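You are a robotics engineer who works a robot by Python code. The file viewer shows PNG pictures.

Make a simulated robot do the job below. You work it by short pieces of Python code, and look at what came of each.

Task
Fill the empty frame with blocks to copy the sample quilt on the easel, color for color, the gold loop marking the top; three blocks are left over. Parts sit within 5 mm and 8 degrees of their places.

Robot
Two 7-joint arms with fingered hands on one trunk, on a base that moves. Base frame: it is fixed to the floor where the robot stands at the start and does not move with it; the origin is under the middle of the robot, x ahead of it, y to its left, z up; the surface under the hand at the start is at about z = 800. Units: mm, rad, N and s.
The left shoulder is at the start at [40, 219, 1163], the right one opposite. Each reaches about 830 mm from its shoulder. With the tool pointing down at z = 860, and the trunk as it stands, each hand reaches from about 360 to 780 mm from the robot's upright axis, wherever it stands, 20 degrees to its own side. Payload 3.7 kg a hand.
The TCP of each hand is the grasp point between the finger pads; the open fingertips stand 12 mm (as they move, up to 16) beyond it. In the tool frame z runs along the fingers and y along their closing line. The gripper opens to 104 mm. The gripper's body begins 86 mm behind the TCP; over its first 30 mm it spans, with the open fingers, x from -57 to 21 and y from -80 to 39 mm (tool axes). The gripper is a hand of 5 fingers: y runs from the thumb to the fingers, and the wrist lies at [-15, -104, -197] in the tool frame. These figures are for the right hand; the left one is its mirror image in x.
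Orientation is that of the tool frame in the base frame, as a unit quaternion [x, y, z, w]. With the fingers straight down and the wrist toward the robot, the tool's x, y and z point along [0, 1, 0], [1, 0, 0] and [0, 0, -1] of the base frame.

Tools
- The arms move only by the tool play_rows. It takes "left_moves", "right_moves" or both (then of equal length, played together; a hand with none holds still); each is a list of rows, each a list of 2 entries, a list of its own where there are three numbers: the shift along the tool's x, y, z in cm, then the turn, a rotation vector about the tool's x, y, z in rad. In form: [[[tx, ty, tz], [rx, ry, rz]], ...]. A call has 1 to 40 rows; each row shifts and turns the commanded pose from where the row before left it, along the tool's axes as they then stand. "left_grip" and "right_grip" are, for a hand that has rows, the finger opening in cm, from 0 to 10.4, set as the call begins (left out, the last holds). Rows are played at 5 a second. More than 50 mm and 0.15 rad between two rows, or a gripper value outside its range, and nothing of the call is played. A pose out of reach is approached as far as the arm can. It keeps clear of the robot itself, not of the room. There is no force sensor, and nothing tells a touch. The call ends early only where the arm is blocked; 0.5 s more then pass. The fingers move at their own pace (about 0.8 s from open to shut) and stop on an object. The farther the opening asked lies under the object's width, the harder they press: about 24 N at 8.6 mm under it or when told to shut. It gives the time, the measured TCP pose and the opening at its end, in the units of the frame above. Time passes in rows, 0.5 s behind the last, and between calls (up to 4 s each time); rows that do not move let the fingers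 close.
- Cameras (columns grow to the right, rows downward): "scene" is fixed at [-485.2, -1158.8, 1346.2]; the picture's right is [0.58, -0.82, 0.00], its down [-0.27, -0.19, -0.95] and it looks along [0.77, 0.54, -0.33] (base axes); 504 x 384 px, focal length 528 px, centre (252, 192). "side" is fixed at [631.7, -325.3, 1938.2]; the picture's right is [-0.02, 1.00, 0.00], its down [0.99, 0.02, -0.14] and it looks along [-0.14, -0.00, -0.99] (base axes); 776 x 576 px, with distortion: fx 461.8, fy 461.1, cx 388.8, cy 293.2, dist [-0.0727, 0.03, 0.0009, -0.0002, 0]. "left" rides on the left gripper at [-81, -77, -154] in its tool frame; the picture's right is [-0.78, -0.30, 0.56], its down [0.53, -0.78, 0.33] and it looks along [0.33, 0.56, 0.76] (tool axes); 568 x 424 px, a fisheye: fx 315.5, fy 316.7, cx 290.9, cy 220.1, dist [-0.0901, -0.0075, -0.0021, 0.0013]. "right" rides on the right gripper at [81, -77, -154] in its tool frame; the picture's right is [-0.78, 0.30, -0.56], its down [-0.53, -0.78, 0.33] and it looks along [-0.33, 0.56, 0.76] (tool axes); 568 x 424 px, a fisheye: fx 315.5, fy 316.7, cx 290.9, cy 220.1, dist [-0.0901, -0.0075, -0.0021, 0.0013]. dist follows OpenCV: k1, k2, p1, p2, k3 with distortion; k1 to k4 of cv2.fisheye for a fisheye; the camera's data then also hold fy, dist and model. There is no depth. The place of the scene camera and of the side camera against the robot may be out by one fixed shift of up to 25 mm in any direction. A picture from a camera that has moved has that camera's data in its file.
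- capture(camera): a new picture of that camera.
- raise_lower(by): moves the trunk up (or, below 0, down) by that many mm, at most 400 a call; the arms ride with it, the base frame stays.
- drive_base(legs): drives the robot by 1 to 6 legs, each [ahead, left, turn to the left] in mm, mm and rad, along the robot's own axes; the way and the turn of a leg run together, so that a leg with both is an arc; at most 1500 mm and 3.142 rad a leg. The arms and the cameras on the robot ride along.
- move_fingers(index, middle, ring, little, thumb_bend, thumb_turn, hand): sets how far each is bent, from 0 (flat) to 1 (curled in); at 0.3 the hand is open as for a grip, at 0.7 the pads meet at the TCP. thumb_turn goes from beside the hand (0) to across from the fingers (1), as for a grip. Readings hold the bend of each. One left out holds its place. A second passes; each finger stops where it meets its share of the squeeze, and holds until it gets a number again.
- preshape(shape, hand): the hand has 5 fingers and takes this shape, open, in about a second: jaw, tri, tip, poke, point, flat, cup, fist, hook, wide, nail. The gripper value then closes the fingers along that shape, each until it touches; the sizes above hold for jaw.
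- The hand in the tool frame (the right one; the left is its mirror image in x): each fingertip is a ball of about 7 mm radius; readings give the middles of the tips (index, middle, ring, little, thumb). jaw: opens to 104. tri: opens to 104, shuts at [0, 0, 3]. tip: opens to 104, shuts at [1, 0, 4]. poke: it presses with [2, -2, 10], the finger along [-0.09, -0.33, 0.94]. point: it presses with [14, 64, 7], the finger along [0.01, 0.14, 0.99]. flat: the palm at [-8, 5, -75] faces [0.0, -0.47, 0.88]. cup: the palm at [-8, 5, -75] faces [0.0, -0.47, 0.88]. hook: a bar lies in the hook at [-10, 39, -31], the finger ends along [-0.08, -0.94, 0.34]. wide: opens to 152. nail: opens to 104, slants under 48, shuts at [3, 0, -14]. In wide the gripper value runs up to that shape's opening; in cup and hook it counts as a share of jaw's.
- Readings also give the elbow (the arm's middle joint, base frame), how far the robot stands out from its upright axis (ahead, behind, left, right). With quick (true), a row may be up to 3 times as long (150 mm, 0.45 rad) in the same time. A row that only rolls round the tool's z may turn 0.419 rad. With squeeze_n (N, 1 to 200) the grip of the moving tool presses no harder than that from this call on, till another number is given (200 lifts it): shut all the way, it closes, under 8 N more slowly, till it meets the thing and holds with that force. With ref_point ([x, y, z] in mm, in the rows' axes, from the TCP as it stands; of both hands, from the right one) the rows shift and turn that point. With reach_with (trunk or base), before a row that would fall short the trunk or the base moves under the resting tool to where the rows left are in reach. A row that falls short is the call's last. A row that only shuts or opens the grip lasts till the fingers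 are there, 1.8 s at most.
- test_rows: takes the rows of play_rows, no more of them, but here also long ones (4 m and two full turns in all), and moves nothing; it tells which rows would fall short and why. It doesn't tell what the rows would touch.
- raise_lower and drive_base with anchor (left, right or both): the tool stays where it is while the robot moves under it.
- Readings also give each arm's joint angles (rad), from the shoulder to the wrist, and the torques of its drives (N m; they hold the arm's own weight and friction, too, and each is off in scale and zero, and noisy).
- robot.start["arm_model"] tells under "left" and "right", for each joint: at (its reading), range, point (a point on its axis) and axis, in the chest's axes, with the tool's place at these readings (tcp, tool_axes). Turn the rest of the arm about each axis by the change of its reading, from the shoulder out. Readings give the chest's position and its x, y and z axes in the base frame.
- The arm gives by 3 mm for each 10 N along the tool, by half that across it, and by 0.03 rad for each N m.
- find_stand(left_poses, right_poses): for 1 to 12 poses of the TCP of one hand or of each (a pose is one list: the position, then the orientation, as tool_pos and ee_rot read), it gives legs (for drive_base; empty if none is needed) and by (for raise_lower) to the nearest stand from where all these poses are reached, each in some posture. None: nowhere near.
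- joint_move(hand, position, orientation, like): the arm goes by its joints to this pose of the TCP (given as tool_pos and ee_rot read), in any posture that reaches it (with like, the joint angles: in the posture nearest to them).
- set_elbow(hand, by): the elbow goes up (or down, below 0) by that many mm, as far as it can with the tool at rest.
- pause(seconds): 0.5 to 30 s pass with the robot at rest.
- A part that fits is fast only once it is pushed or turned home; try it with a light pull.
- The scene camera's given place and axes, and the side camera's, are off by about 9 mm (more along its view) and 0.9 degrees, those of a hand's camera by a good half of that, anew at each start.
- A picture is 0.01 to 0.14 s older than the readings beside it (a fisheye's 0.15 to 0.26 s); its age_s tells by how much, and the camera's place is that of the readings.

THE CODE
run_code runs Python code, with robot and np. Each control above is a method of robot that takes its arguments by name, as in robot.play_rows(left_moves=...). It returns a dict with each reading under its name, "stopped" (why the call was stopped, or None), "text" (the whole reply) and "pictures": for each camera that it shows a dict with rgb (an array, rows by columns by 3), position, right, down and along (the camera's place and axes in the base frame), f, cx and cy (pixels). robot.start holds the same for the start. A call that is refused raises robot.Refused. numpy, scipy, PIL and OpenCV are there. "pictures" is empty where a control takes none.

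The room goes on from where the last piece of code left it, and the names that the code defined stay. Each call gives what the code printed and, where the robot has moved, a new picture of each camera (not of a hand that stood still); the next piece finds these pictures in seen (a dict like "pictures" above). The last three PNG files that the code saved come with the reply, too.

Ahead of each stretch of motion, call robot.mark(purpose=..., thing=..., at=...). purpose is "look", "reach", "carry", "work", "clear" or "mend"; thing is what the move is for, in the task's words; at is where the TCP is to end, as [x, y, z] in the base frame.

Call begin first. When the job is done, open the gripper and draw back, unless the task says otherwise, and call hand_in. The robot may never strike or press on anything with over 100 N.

Request:
begin()

```text
The code runs in /workdir/runs/start0.
clock: 0.0
left_tool_pos: [586.3, 56.2, 1009.6]
left_ee_rot: [0.707, 0.707, 0.0, -0.001]
left_width: 103.7
left_shape: jaw
left_bend: [0.3, 0.3, 0.3, 0.3, 0.3, 0.97]
left_fingertips: [[-6.3, 57.7, 2.7], [11.4, 58.4, 3.6], [28.0, 60.4, 0.3], [42.6, 57.1, -18.9], [-0.5, -59.0, 2.4]]
left_joint angles: [0.937, -0.15, -0.309, 1.538, -0.051, -1.861, 0.326]
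left_joint torques: [15.53, -2.35, 1.56, 5.5, -0.17, 0.57, 0.0]
left_elbow: [302.5, 164.6, 993.0]
right_tool_pos: [413.7, -339.5, 1045.9]
right_ee_rot: [0.707, 0.707, 0.0, 0.001]
right_width: 103.8
right_shape: jaw
right_bend: [0.3, 0.3, 0.3, 0.3, 0.3, 0.97]
right_fingertips: [[5.3, 58.0, 3.0], [-10.3, 59.1, 4.4], [-27.5, 59.1, 0.4], [-43.7, 57.2, -19.1], [0.2, -59.5, 1.6]]
right_joint angles: [0.897, 1.4, -0.524, 2.215, -1.868, 1.459, -2.416]
right_joint torques: [7.84, 6.6, 6.02, -0.2, -0.47, -0.72, 0.12]
right_elbow: [101.1, -528.0, 1135.8]
trunk travel left (down, up): [-400.0, 71.0]
robot x, y, heading: [2.6, -0.3, 0.0]
stands out: [663.0, 344.0, 278.0, 604.0]
chest position: [2.6, -1.6, 1161.6]
chest axes: [[1.0, 0.0, -0.0019], [0.0, 1.0, 0.002], [0.0019, -0.002, 1.0]]
at 0 s; pictures: scene, right, left, side
```

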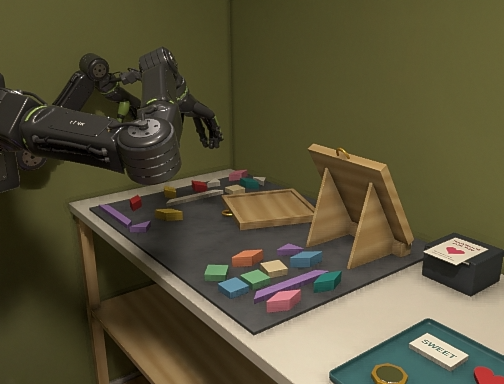

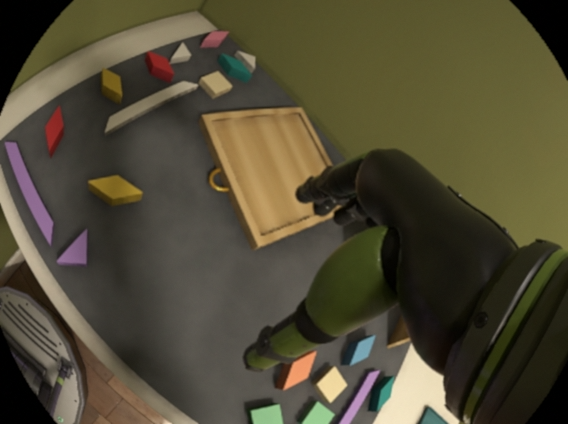

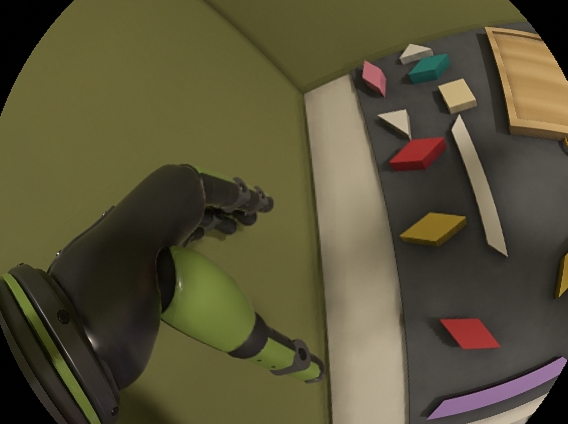

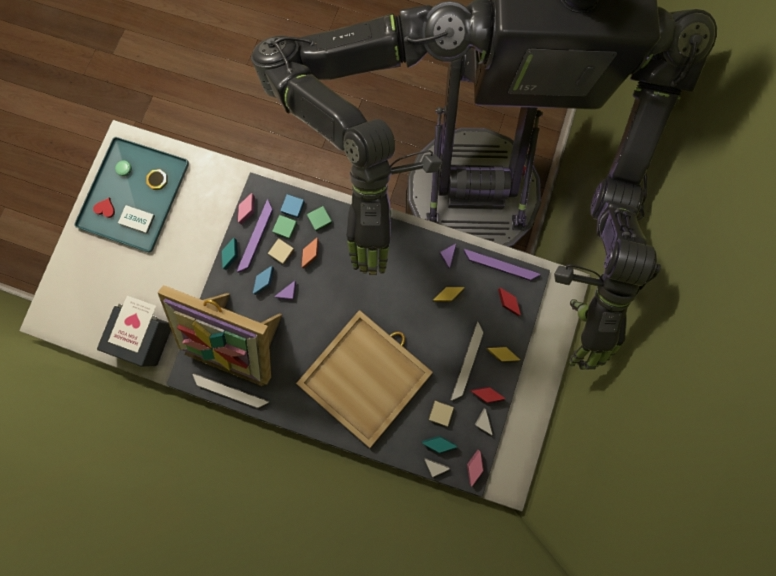

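```python
import cv2, os, json
from PIL import Image
print(robot.start.keys())
P=robot.start['pictures']
for k,v in P.items():
    print(k,{a:(b if a!='rgb' else b.shape) for a,b in v.items()})
print(robot.start['arm_model'])
def crop(img,x0,y0,x1,y1,s,name,interp=cv2.INTER_CUBIC):
    c=cv2.resize(img[y0:y1,x0:x1],None,fx=s,fy=s,interpolation=interp)
    Image.fromarray(c).save(name)
    return c
S=P['side']['rgb']
crop(S,150,275,290,415,7,'a.png')
crop(S,190,165,350,315,6,'b.png')
crop(S,400,230,560,500,4,'c.png')
print(os.getcwd())
```

```text
dict_keys(['stopped', 'text', 'clock', 'left_tool_pos', 'left_ee_rot', 'left_width', 'left_shape', 'left_bend', 'left_fingertips', 'left_joint angles', 'left_joint torques', 'left_elbow', 'right_tool_pos', 'right_ee_rot', 'right_width', 'right_shape', 'right_bend', 'right_fingertips', 'right_joint angles', 'right_joint torques', 'right_elbow', 'trunk travel left (down, up)', 'robot x, y, heading', 'stands out', 'chest position', 'chest axes', 'pictures', 'arm_model'])
scene {'position': array([ -485.2, -1158.8,  1346.2]), 'right': array([ 0.5754, -0.8178,  0.    ]), 'down': array([-0.266 , -0.1872, -0.9456]), 'along': array([ 0.7734,  0.5442, -0.3253]), 'f': 527.5, 'cx': 252.0, 'cy': 192.0, 'age_s': 0.069, 'rgb': (384, 504, 3)}
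right {'position': array([ 336. , -259.1, 1199.9]), 'right': array([ 0.2947, -0.778 ,  0.5548]), 'down': array([-0.7778, -0.5325, -0.3336]), 'along': array([ 0.5551, -0.3333, -0.7621]), 'f': 315.5, 'cx': 290.9, 'cy': 220.1, 'fy': 316.7, 'dist': array([-0.0901, -0.0075, -0.0021,  0.0013]), 'model': 'fisheye', 'age_s': 0.213, 'rgb': (424, 568, 3)}
left {'position': array([ 509.9,  -26.1, 1163.8]), 'right': array([-0.2968, -0.776 , -0.5564]), 'down': array([-0.7779,  0.5344, -0.3304]), 'along': array([ 0.5538,  0.3349, -0.7624]), 'f': 315.5, 'cx': 290.9, 'cy': 220.1, 'fy': 316.7, 'dist': array([-0.0901, -0.0075, -0.0021,  0.0013]), 'model': 'fisheye', 'age_s': 0.253, 'rgb': (424, 568, 3)}
side {'position': array([ 631.7, -325.3, 1938.2]), 'right': array([-0.0164,  0.9999,  0.    ]), 'down': array([ 0.9904,  0.0163, -0.1375]), 'along': array([-0.1374, -0.0023, -0.9905]), 'f': 461.8, 'cx': 388.8, 'cy': 293.2, 'fy': 461.1, 'dist': array([-0.0727,  0.03  ,  0.0009, -0.0002,  0.    ]), 'model': 'radial', 'age_s': 0.099, 'rgb': (576, 776, 3)}
{'left': {'at': [0.93672, -0.15062, -0.3098, 1.53729, -0.05114, -1.86035, 0.32603], 'range': [[-1.15192, 2.96706], [-0.40143, 2.56563], [-2.56563, 2.56563], [0.03491, 2.51327], [-2.86234, 2.86234], [-2.00713, 2.00713], [-3.00197, 3.00197]], 'point': [[37.8, 152.9, 0.4], [37.8, 221.4, 0.2], [113.7, 207.0, -55.3], [301.3, 167.4, -169.1], [368.7, 136.1, -108.6], [478.6, 75.4, 45.9], [511.8, 75.3, 2.0]], 'axis': [[0.0, -1.0, 0.002], [0.5909, 0.0016, 0.8067], [-0.7976, 0.1513, 0.5839], [-0.2955, -0.9419, -0.1596], [-0.5523, 0.3047, -0.776], [-0.2552, -0.9479, -0.1906], [-0.6029, 0.0019, 0.7978]], 'slides': [False, False, False, False, False, False, False], 'tcp': [583.3, 59.9, -151.1], 'tool_axes': [[-0.0004, 1.0, -0.0027], [1.0, 0.0004, 0.0014],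 [0.0014, -0.0027, -1.0]]}, 'right': {'at': [0.89675, 1.40045, -0.52342, 2.21465, -1.8675, 1.45944, -2.41623], 'range': [[-1.15192, 2.96706], [-0.40143, 2.56563], [-2.56563, 2.56563], [0.03491, 2.51327], [-2.86234, 2.86234], [-2.00713, 2.00713], [-3.00197, 3.00197]], 'point': [[37.8, -148.3, 1.0], [37.8, -216.9, 1.1], [50.4, -310.7, -8.8], [98.4, -527.8, -24.3], [173.4, -480.7, 12.1], [304.8, -349.3, 83.5], [338.1, -349.5, 39.7]], 'axis': [[0.0, -1.0, 0.002], [-0.6226, -0.0015, -0.7825], [0.1326, -0.9857, -0.1036], [-0.3567, -0.1449, 0.9229], [0.66, 0.6601, 0.3587], [-0.528, 0.7473, -0.4034], [0.6044, -0.003, -0.7967]], 'slides': [False, False, False, False, False, False, False], 'tcp': [409.9, -335.0, -113.5], 'tool_axes': [[0.0006, 1.0, -0.0033], [1.0, -0.0006, 0.0032], [0.0032, -0.0033, -1.0]]}}
/workdir/runs/start0
at 0 s; pictures: a.png, b.png, c.png
```

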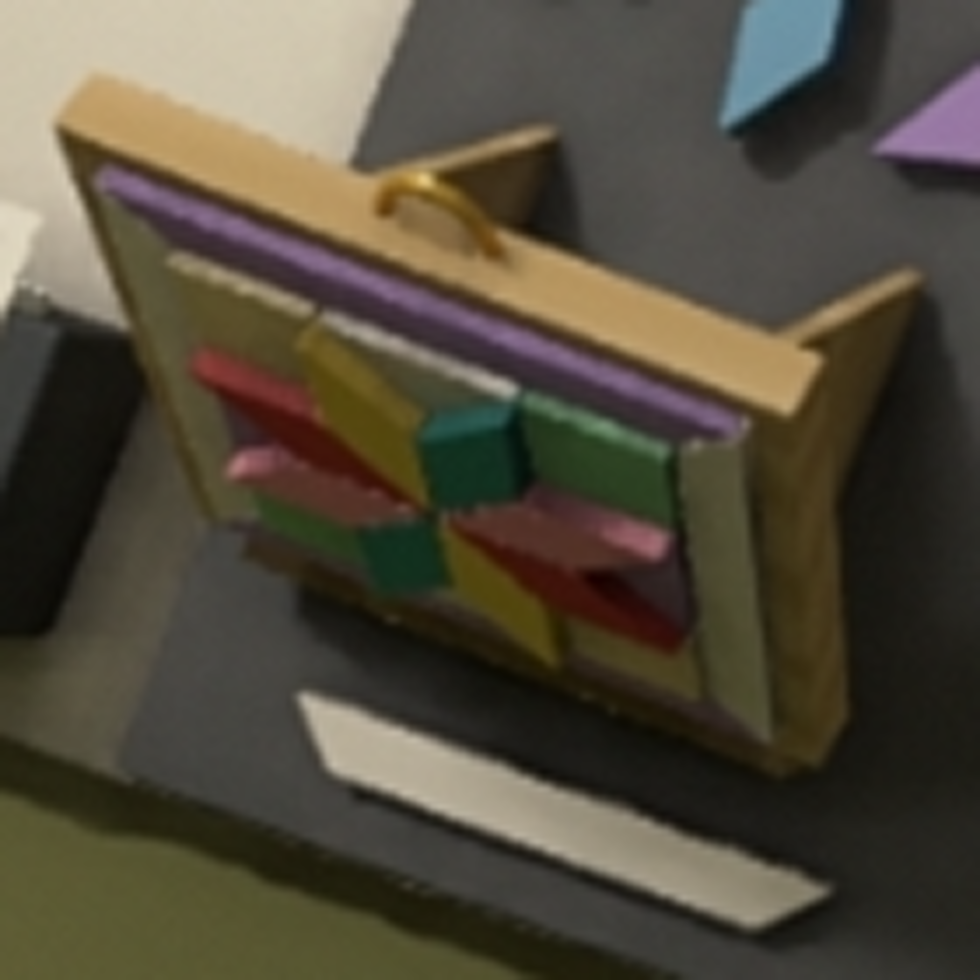

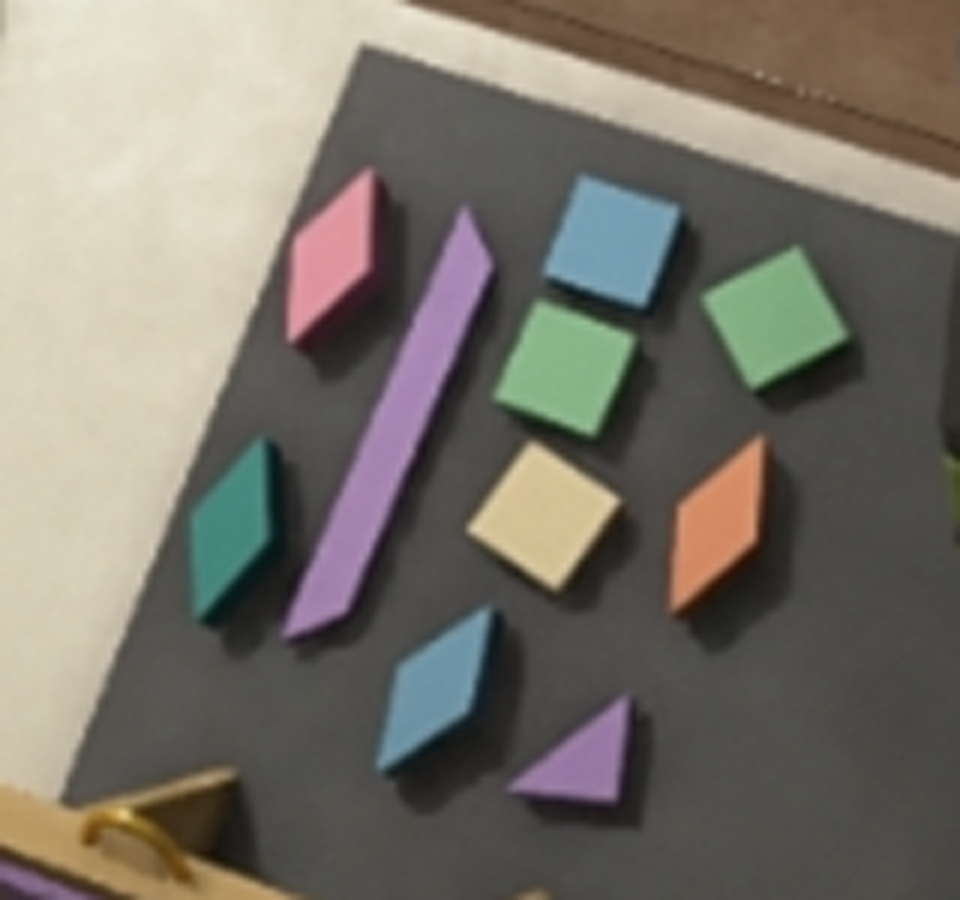

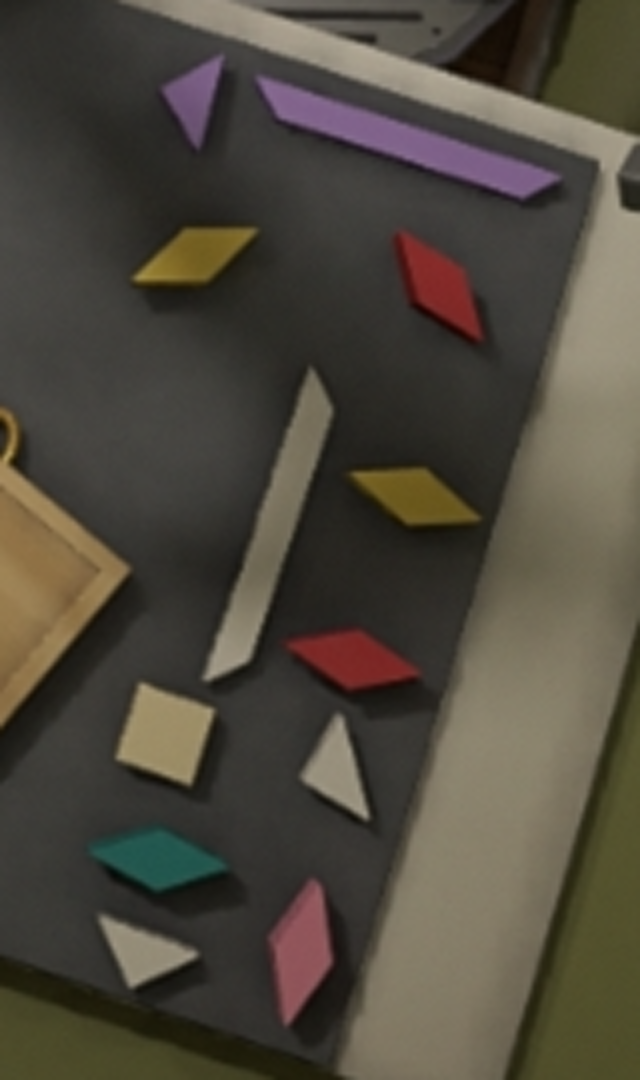

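```python
import time
crop(P['scene']['rgb'],80,140,430,340,4,'a.png')
crop(P['left']['rgb'],340,10,568,424,3,'b.png')
crop(P['right']['rgb'],0,10,360,290,4,'c.png')
```

```text
at 0 s; pictures: a.png, b.png, c.png
```

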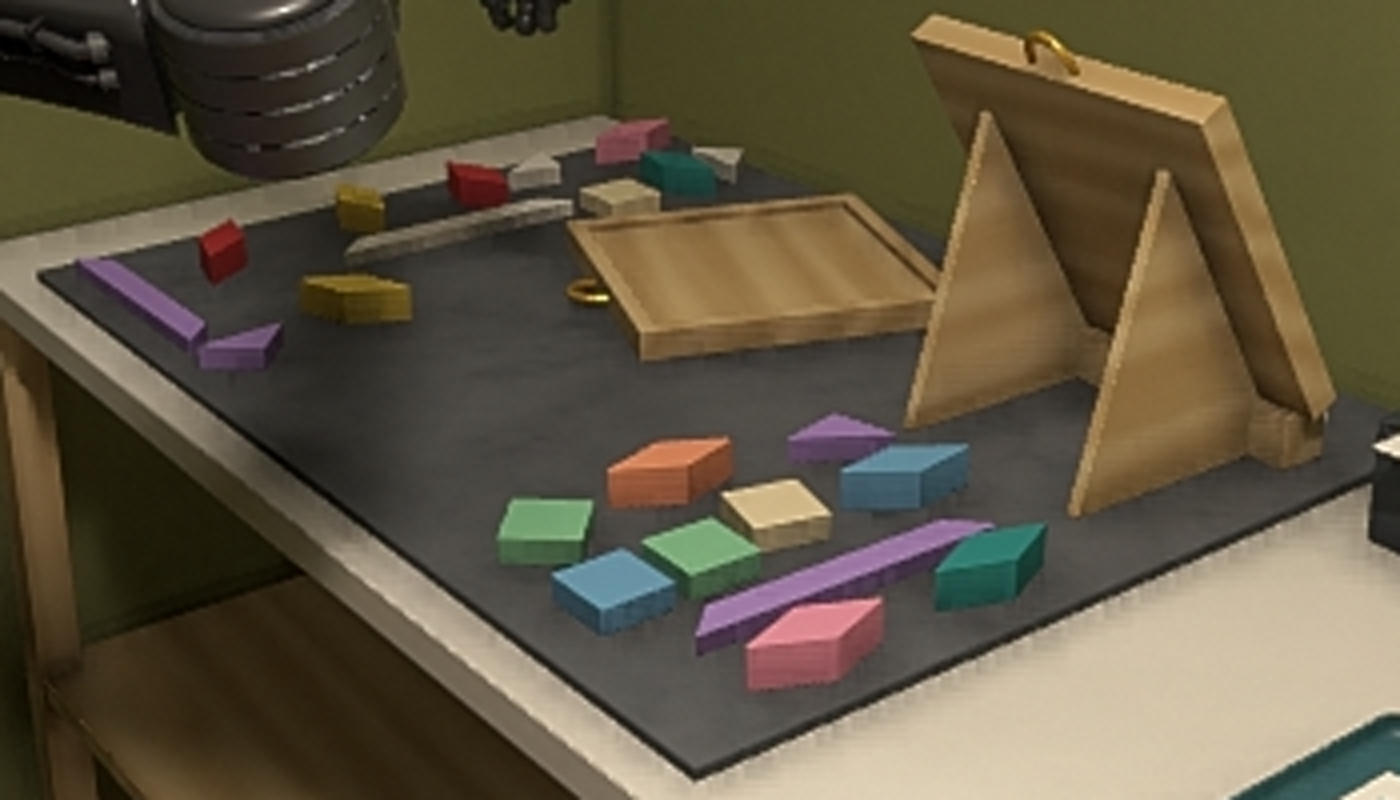

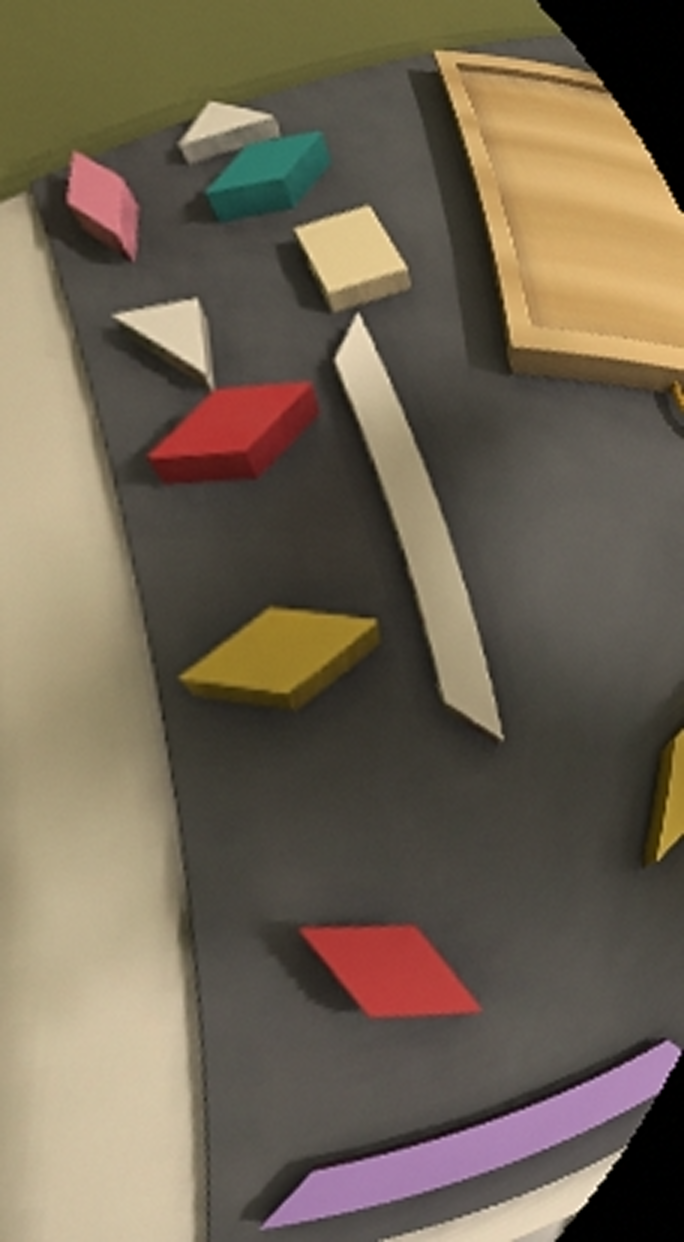

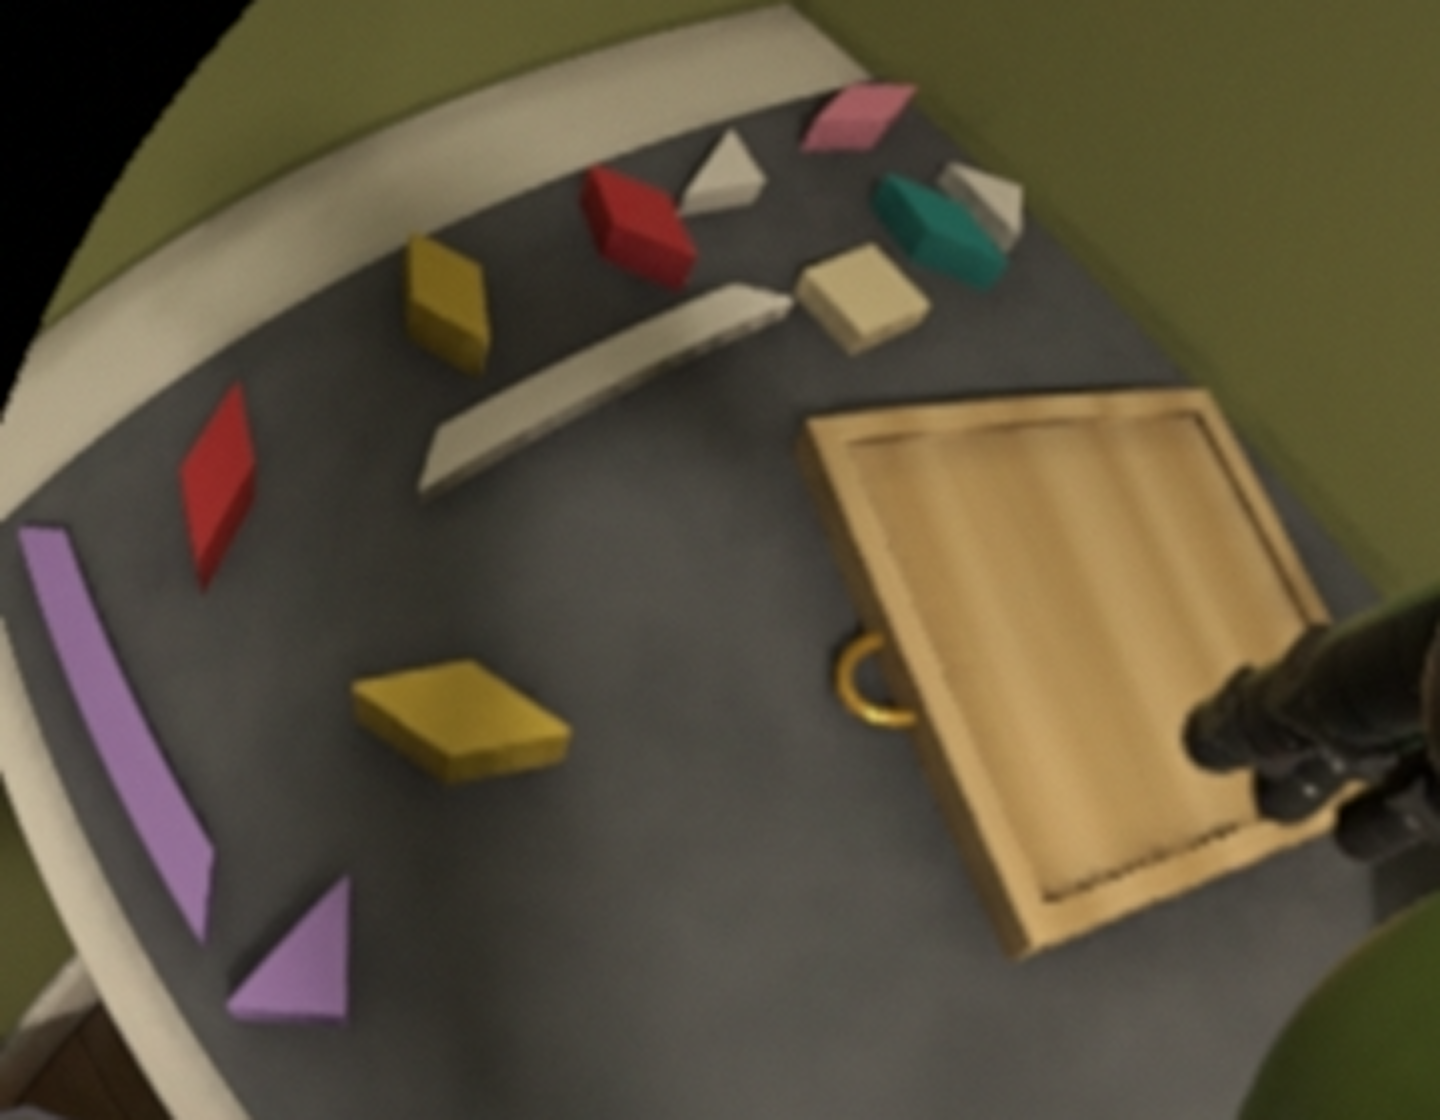

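```python
from scipy.spatial.transform import Rotation as Rot
from scipy.optimize import least_squares
import pickle, copy
np.set_printoptions(suppress=True,precision=3,linewidth=150)
def snap(cam,n=4):
    ims=[];
    for i in range(n):
        r=robot.capture(camera=cam)
        p=r['pictures'][cam]
        ims.append(p['rgb'].astype(np.float32))
    p=dict(p); p['avg']=np.mean(ims,0); p['sd']=float(np.std(ims,0).mean()); p['rgb']=np.clip(p['avg']+.5,0,255).astype(np.uint8); p['cam']=cam
    p['read']={k:v for k,v in r.items() if k not in('pictures',)}
    return p
V0={}
for c in ['side','scene','left','right']:
    V0[c]=snap(c,6); print(c,V0[c]['sd'],V0[c]['position'],V0[c]['along'],V0[c]['read'].get('clock'))
print(V0['side']['read'])
crop(V0['side']['rgb'],150,275,290,415,7,'a.png')
```

```text
side 0.663559079170227 [ 631.7 -325.3 1938.2] [-0.137 -0.002 -0.991] None
scene 0.6628989577293396 [ -485.2 -1158.8  1346.2] [ 0.773  0.544 -0.325] None
left 4.648333549499512 [ 509.9  -26.1 1163.8] [ 0.554  0.335 -0.762] None
right 4.441359519958496 [ 336.  -259.1 1199.9] [ 0.555 -0.333 -0.762] None
{'stopped': None, 'text': 'taken', 'taken': ''}
at 0 s; pictures: a.png
```

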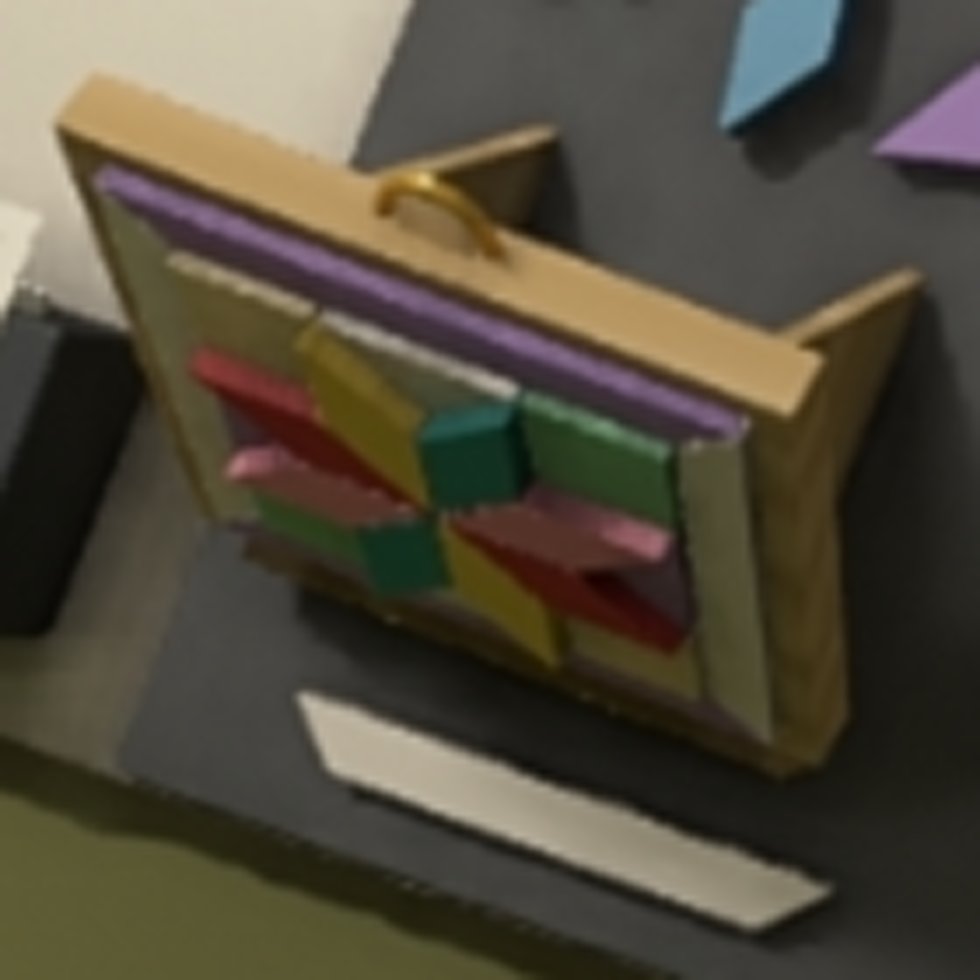

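```python
def camR(p): 
    M=np.array([p['right'],p['down'],p['along']],float)
    u,s,vt=np.linalg.svd(M); return u@vt   # world->cam
def proj_c(p,Xc):
    Xc=np.asarray(Xc,float); f=p['f']; fy=p.get('fy',f); m=p.get('model')
    if m=='fisheye':
        r=np.hypot(Xc[...,0],Xc[...,1])+1e-12; th=np.arctan2(r,Xc[...,2]); k=p['dist']
        td=th*(1+k[0]*th**2+k[1]*th**4+k[2]*th**6+k[3]*th**8)
        x=td*Xc[...,0]/r; y=td*Xc[...,1]/r
    else:
        x=Xc[...,0]/Xc[...,2]; y=Xc[...,1]/Xc[...,2]
        if m=='radial':
            k1,k2,p1,p2,k3=p['dist']; r2=x*x+y*y; g=1+k1*r2+k2*r2*r2+k3*r2**3
            x,y=x*g+2*p1*x*y+p2*(r2+2*x*x), y*g+p1*(r2+2*y*y)+2*p2*x*y
    return np.stack([f*x+p['cx'],fy*y+p['cy']],-1)
def campose(p,d=None):
    R=camR(p); C=np.array(p['position'],float)
    if d is not None:
        C=C+R.T@d[:3]; R=Rot.from_rotvec(d[3:6]).as_matrix()@R
    return R,C
def proj(p,X,d=None):
    R,C=campose(p,d)
    return proj_c(p,(np.asarray(X,float)-C)@R.T)
def ray(p,uv,d=None):
    uv=np.atleast_2d(np.asarray(uv,float)); f=p['f']; fy=p.get('fy',f); m=p.get('model')
    K=np.array([[f,0,p['cx']],[0,fy,p['cy']],[0,0,1.]])
    if m=='fisheye': n=cv2.fisheye.undistortPoints(uv.reshape(-1,1,2),K,np.array(p['dist'],float)).reshape(-1,2)
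    elif m=='radial': n=cv2.undistortPoints(uv.reshape(-1,1,2),K,np.array(p['dist'],float)).reshape(-1,2)
    else: n=(uv-[p['cx'],p['cy']])/[f,fy]
    R,C=campose(p,d); v=np.c_[n,np.ones(len(n))]@R
    return C,v/np.linalg.norm(v,axis=1)[:,None]
def backz(p,uv,z,d=None):
    C,v=ray(p,uv,d); return C+v*((z-C[2])/v[:,2])[:,None]
def ortho(p,z,xr,yr,res=0.5,d=None):
    xs=np.arange(xr[0],xr[1],res); ys=np.arange(yr[0],yr[1],res)
    Y,X=np.meshgrid(ys,xs); uv=proj(p,np.stack([X,Y,np.full_like(X,z)],-1),d).astype(np.float32)
    return cv2.remap(p['rgb'],uv[...,0],uv[...,1],cv2.INTER_CUBIC)
def save(im,n): Image.fromarray(im).save(n)
def uncrop(pts,x0,y0,s): return (np.array(pts,float)+.5)/s-.5+[x0,y0]
save(ortho(V0['side'],815,(150,1000),(-950,150),0.8),'a.png')
crop(V0['side']['rgb'],285,300,445,460,6,'b.png')
ims=[robot.capture(camera='right')['pictures']['right']['rgb'].astype(float) for i in range(3)]
print([i.mean() for i in ims], np.abs(ims[0]-ims[1]).mean(), P['right']['rgb'].mean())
save(np.clip(128+4*(ims[0]-ims[1]),0,255).astype(np.uint8),'c.png')
```

```text
[np.float64(69.27491224864913), np.float64(63.9286805740101), np.float64(66.57312981663566)] 5.364891985561166 70.94126057445301
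at 0 s; pictures: a.png, b.png, c.png
```

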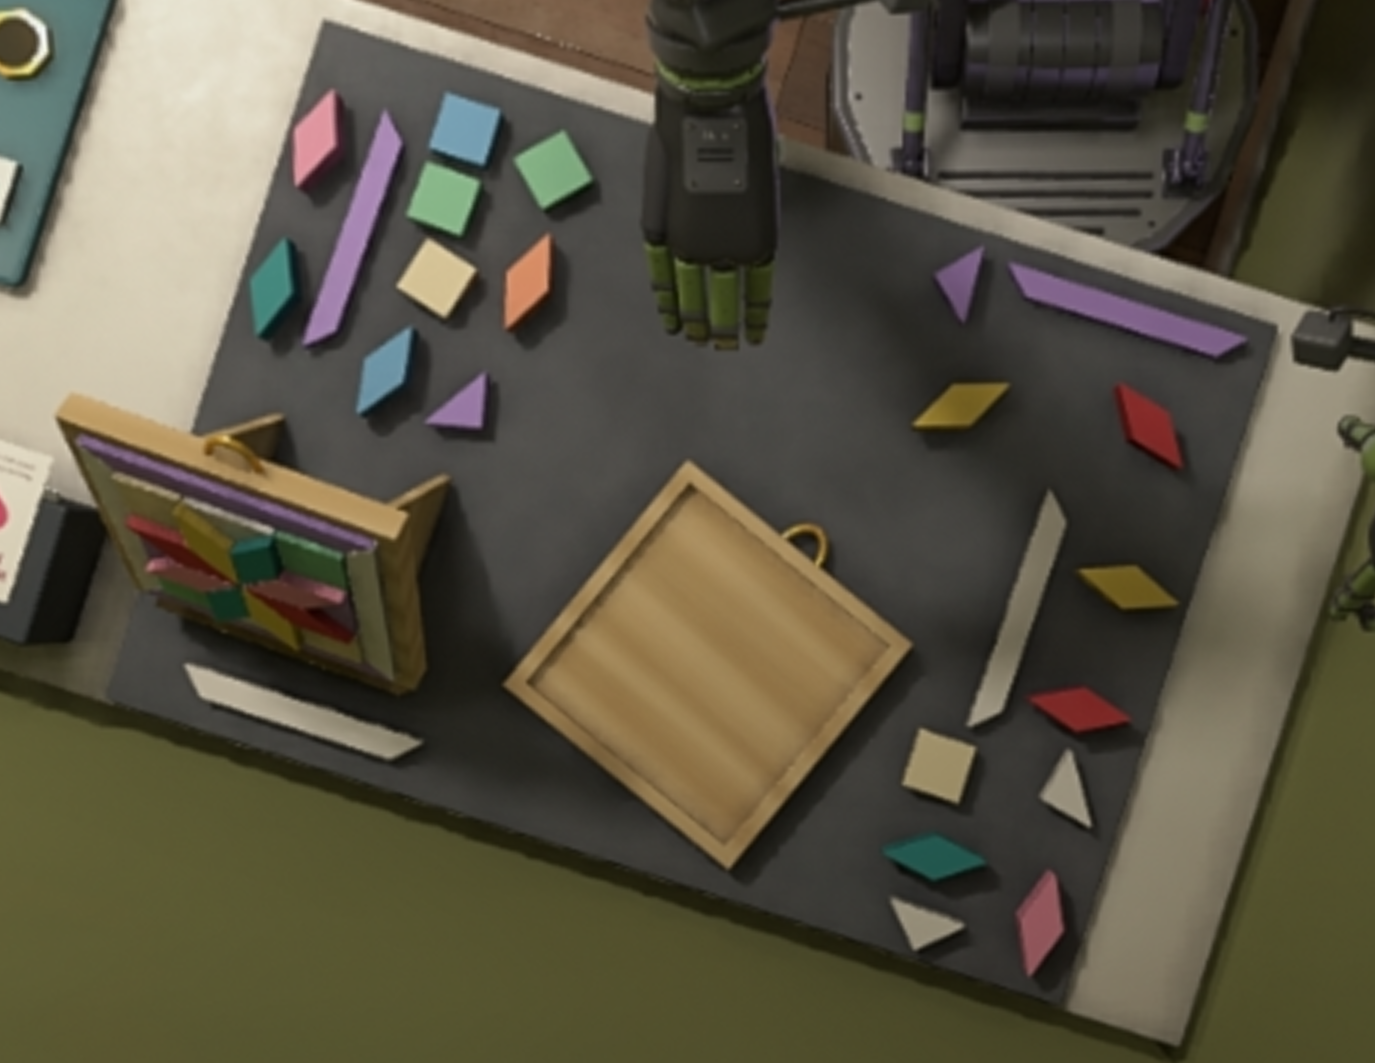

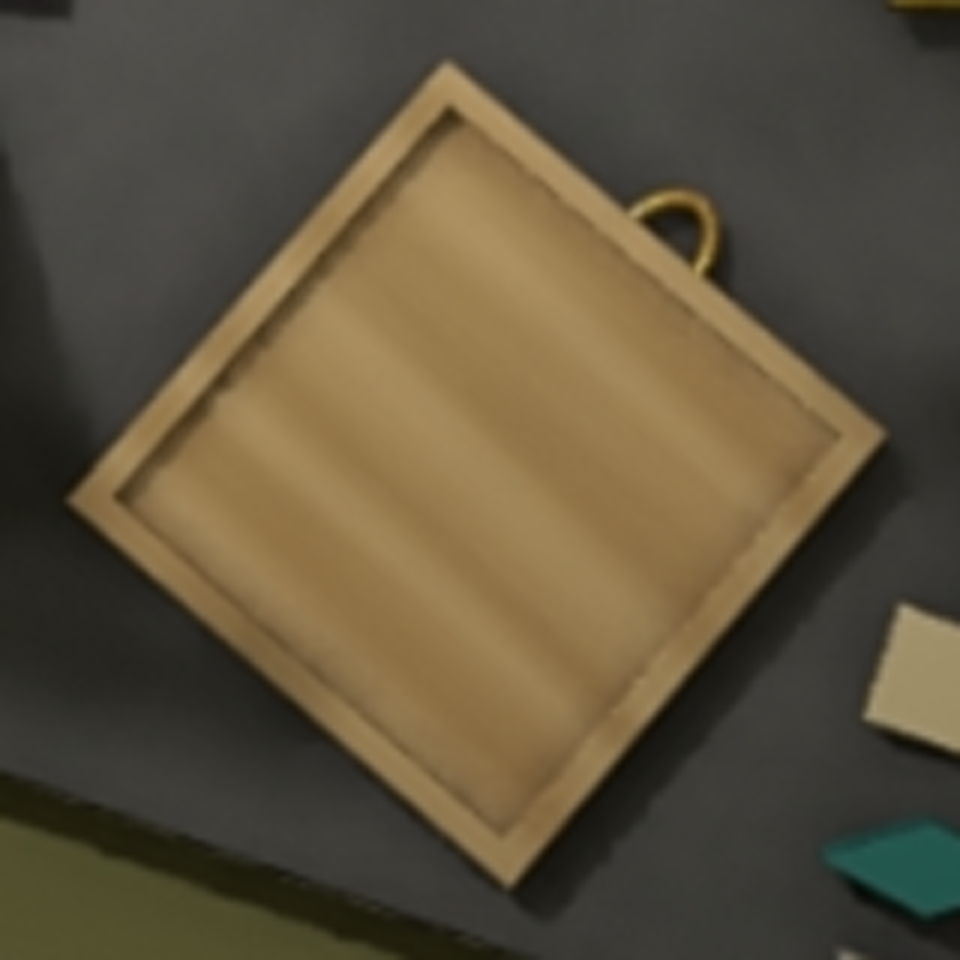

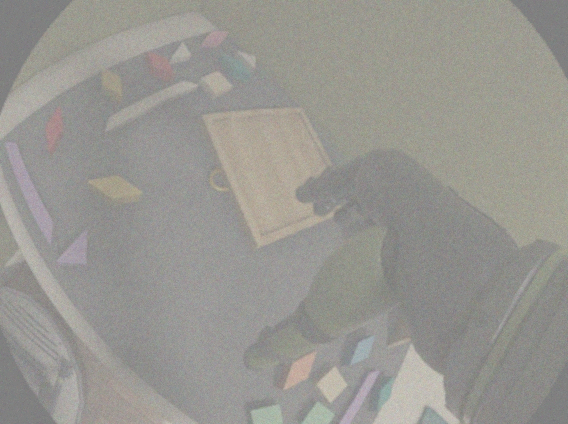

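```python
O={'pinkA':('D',[(332,89),(336,150),(299,189),(293,128)]),
'pstripA':('B',[(386,110),(402,143),(335,335),(303,346)]),
'blueS':('S',[(448,93),(501,109),(484,166),(430,149)]),
'greenA':('S',[(427,164),(481,180),(461,236),(407,218)]),
'greenB':('S',[(564,131),(593,181),(543,209),(513,159)]),
'tealA':('D',[(287,239),(292,298),(258,338),(251,278)]),
'creamA':('S',[(430,239),(477,273),(443,318),(397,285)]),
'orange':('D',[(549,235),(547,294),(505,330),(505,272)]),
'blueD':('D',[(412,327),(404,385),(357,414),(364,357)]),
'ptriA':('T',[(485,373),(484,429),(425,424)]),
'wstripA':('B',[(184,663),(423,742),(390,760),(202,697)]),
'ptriB':('T',[(983,246),(964,322),(934,279)]),
'pstripB':('B',[(1008,262),(1248,342),(1217,358),(1026,294)]),
'yellowA':('D',[(1010,383),(969,427),(912,428),(953,383)]),
'redA':('D',[(1121,385),(1172,412),(1183,468),(1131,440)]),
'wstripB':('B',[(1050,489),(1067,523),(1000,712),(968,727)]),
'yellowB':('D',[(1077,570),(1136,566),(1178,604),(1122,609)]),
'redB':('D',[(1030,703),(1086,688),(1130,718),(1077,733)]),
'creamB':('S',[(921,730),(976,745),(958,802),(903,786)]),
'wtriA':('T',[(1071,749),(1093,828),(1040,795)]),
'tealB':('D',[(883,853),(936,835),(987,861),(933,881)]),
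'pinkB':('D',[(1053,873),(1064,932),(1031,977),(1020,920)]),
'wtriB':('T',[(890,897),(965,926),(918,951)]),
'frame':('F',[(687,459),(913,645),(729,871),(503,684)])}
SH=dict(z0=800.,sd=46.,hd=22.,ss=46.,hs=16.,st=46.,ht=14.,L=200.,w=21.,hb=12.,Fo=234.,Fi=206.,hf=20.,ff=12.)
def poly(kind,S):
    if kind=='D':
        a=S['sd']*np.cos(np.pi/8); b=S['sd']*np.sin(np.pi/8); return np.array([[a,0],[0,b],[-a,0],[0,-b]]),S['hd']
    if kind=='S':
        a=S['ss']/2; return np.array([[a,a],[-a,a],[-a,-a],[a,-a]]),S['hs']
    if kind=='T':   # hypotenuse along x, apex toward +y, origin at centroid
        h=S['st']/np.sqrt(2); return np.array([[h,-h/3],[0,2*h/3],[-h,-h/3]]),S['ht']
    if kind=='B':   # long edge at -y, short edge at +y
        L=S['L']/2; w=S['w']; return np.array([[L,-w/2],[L-w,w/2],[-L+w,w/2],[-L,-w/2]]),S['hb']
    if kind=='F':
        a=S['Fo']/2; return np.array([[a,a],[-a,a],[-a,-a],[a,-a]]),S['hf']
def R2(a): return np.array([[np.cos(a),-np.sin(a)],[np.sin(a),np.cos(a)]])
def wpoly(kind,S,q):
    p,h=poly(kind,S); return p@R2(q[2]).T+q[:2],h
KIND={k:v[0] for k,v in O.items()}
POSE={}; picks=[]
for n,(k,pts) in O.items():
    xy=np.array([[150+r*.8,-950+c*.8] for c,r in pts]); best=None
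    for a in np.arange(-180,180,1):
        p,_=wpoly(k,SH,np.r_[xy.mean(0),np.radians(a)])
        D=np.linalg.norm(p[:,None]-xy[None],axis=2); e=(D.min(0)**2).sum()
        if best is None or e<best[0]: best=(e,a,D.argmin(0))
    POSE[n]=np.r_[xy.mean(0),np.radians(best[1])]
    uv=proj(V0['side'],np.c_[xy,np.full(len(xy),815)])
    for i,u in zip(best[2],uv): picks.append(('side',n,i,u))
man={'right':((0,10,4),{'frame':[(806,420),(1209,390),(1030,948)],'yellowA':[(353,686),(468,660),(571,733),(450,757)],'ptriB':[(349,874),(348,1008),(226,1003)],'pstripB':[(19,527),(66,530),(215,852),(205,945)],'creamB':[(800,272),(872,244),(929,299),(862,328)]}),
'left':((340,10,3),{'redA':[(299,927),(415,925),(482,1010),(369,1018)],'yellowB':[(179,678),(272,606),(379,619),(295,690)],'redB':[(149,457),(219,385),(314,381),(251,455)],'creamB':[(294,229),(368,206),(408,267),(331,291)],'frame':[(436,51),(510,346)],'wstripB':[(358,313),(334,355),(444,700),(503,738)]}),
'scene':((80,140,4),{'frame':[(568,222),(642,333),(849,194)],'greenB':[(511,499),(594,499),(586,537),(499,537)],'pinkA':[(748,647),(795,603),(884,599),(838,643)],'blueD':[(841,475),(882,448),(969,444),(921,476)],'blueS':[(553,577),(622,549),(676,583),(603,610)]})}
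for cam,(cr,dd) in man.items():
    for n,pts in dd.items():
        uv=uncrop(pts,*cr); p,h=wpoly(KIND[n],SH,POSE[n]); pu=proj(V0[cam],np.c_[p,np.full(len(p),800+h)])
        off=(uv.mean(0)-pu.mean(0)) if len(uv)==len(pu) else 0
        D=np.linalg.norm((pu+off)[:,None]-uv[None],axis=2)
        print(cam,n,D.argmin(0),off)
        for i,u in zip(D.argmin(0),uv): picks.append((cam,n,i,u))
CD={c:np.zeros(6) for c in V0}
CS={'side':np.r_[[15]*3,[.012]*3],'scene':np.r_[[15]*3,[.012]*3],'left':np.r_[[3.5]*3,[.006]*3],'right':np.r_[[3.5]*3,[.006]*3]}
names=list(O); sk=list(SH); cams=list(CD)
def unpack(x):
    S=dict(zip(sk,x[:len(sk)])); i=len(sk); C={c:x[i+6*j:i+6*j+6] for j,c in enumerate(cams)}; i+=24
    return S,C,{n:x[i+3*j:i+3*j+3] for j,n in enumerate(names)}
x0=np.r_[[SH[k] for k in sk],np.zeros(24),np.concatenate([POSE[n] for n in names])]
def res(x):
    S,C,Q=unpack(x); r=[]
    for cam in cams:
        X=[];U=[]
        for c,n,i,u in picks:
            if c==cam:
                p,h=wpoly(KIND[n],S,Q[n]); X.append([*p[i],S['z0']+h]); U.append(u)
        r.append((proj(V0[cam],X,C[cam])-U).ravel()/.6); r.append(C[cam]/CS[cam])
    r.append((x[:len(sk)]-x0[:len(sk)])/5)
    return np.concatenate(r)
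sol=least_squares(res,x0,loss='soft_l1'); SH,CD,POSE=unpack(sol.x)
print({k:round(v,1) for k,v in SH.items()},CD,np.std(sol.fun))
```

```text
right frame [1 0 2] 0
right yellowA [2 1 0 3] [  4.91  -15.193]
right ptriB [2 1 0] [  3.164 -17.267]
right pstripB [3 2 1 0] [  4.834 -11.897]
right creamB [1 0 3 2] [ 0.121 -7.451]
left redA [0 3 2 1] [-10.084  -8.413]
left yellowB [0 3 2 1] [-12.891  -8.759]
left redB [0 3 2 1] [-11.604  -6.358]
left creamB [0 3 2 1] [-12.806  -4.827]
left frame [0 1] 0
left wstripB [0 1 2 3] [-13.36   -6.173]
scene frame [1 2 0] 0
scene greenB [2 1 0 3] [ 6.288 -4.811]
scene pinkA [2 1 0 3] [ 4.038 -8.137]
scene blueD [2 1 0 3] [ 2.199 -5.277]
scene blueS [2 1 0 3] [ 6.125 -5.116]
{'z0': np.float64(801.8), 'sd': np.float64(45.2), 'hd': np.float64(22.9), 'ss': np.float64(45.6), 'hs': np.float64(15.2), 'st': np.float64(44.9), 'ht': np.float64(16.0), 'L': np.float64(201.7), 'w': np.float64(20.9), 'hb': np.float64(10.9), 'Fo': np.float64(230.5), 'Fi': np.float64(206.0), 'hf': np.float64(20.8), 'ff': np.float64(12.0)} {'side': array([13.031, 10.298,  2.864,  0.008,  0.003,  0.005]), 'scene': array([-0.434, -5.704, -6.959,  0.002,  0.006, -0.002]), 'left': array([ 1.867,  0.319,  4.787, -0.001, -0.003,  0.001]), 'right': array([ 1.175,  0.231, -2.761,  0.   ,  0.004, -0.003])} 0.7387724201369481
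at 0 s; pictures: none, as the robot has not moved
```

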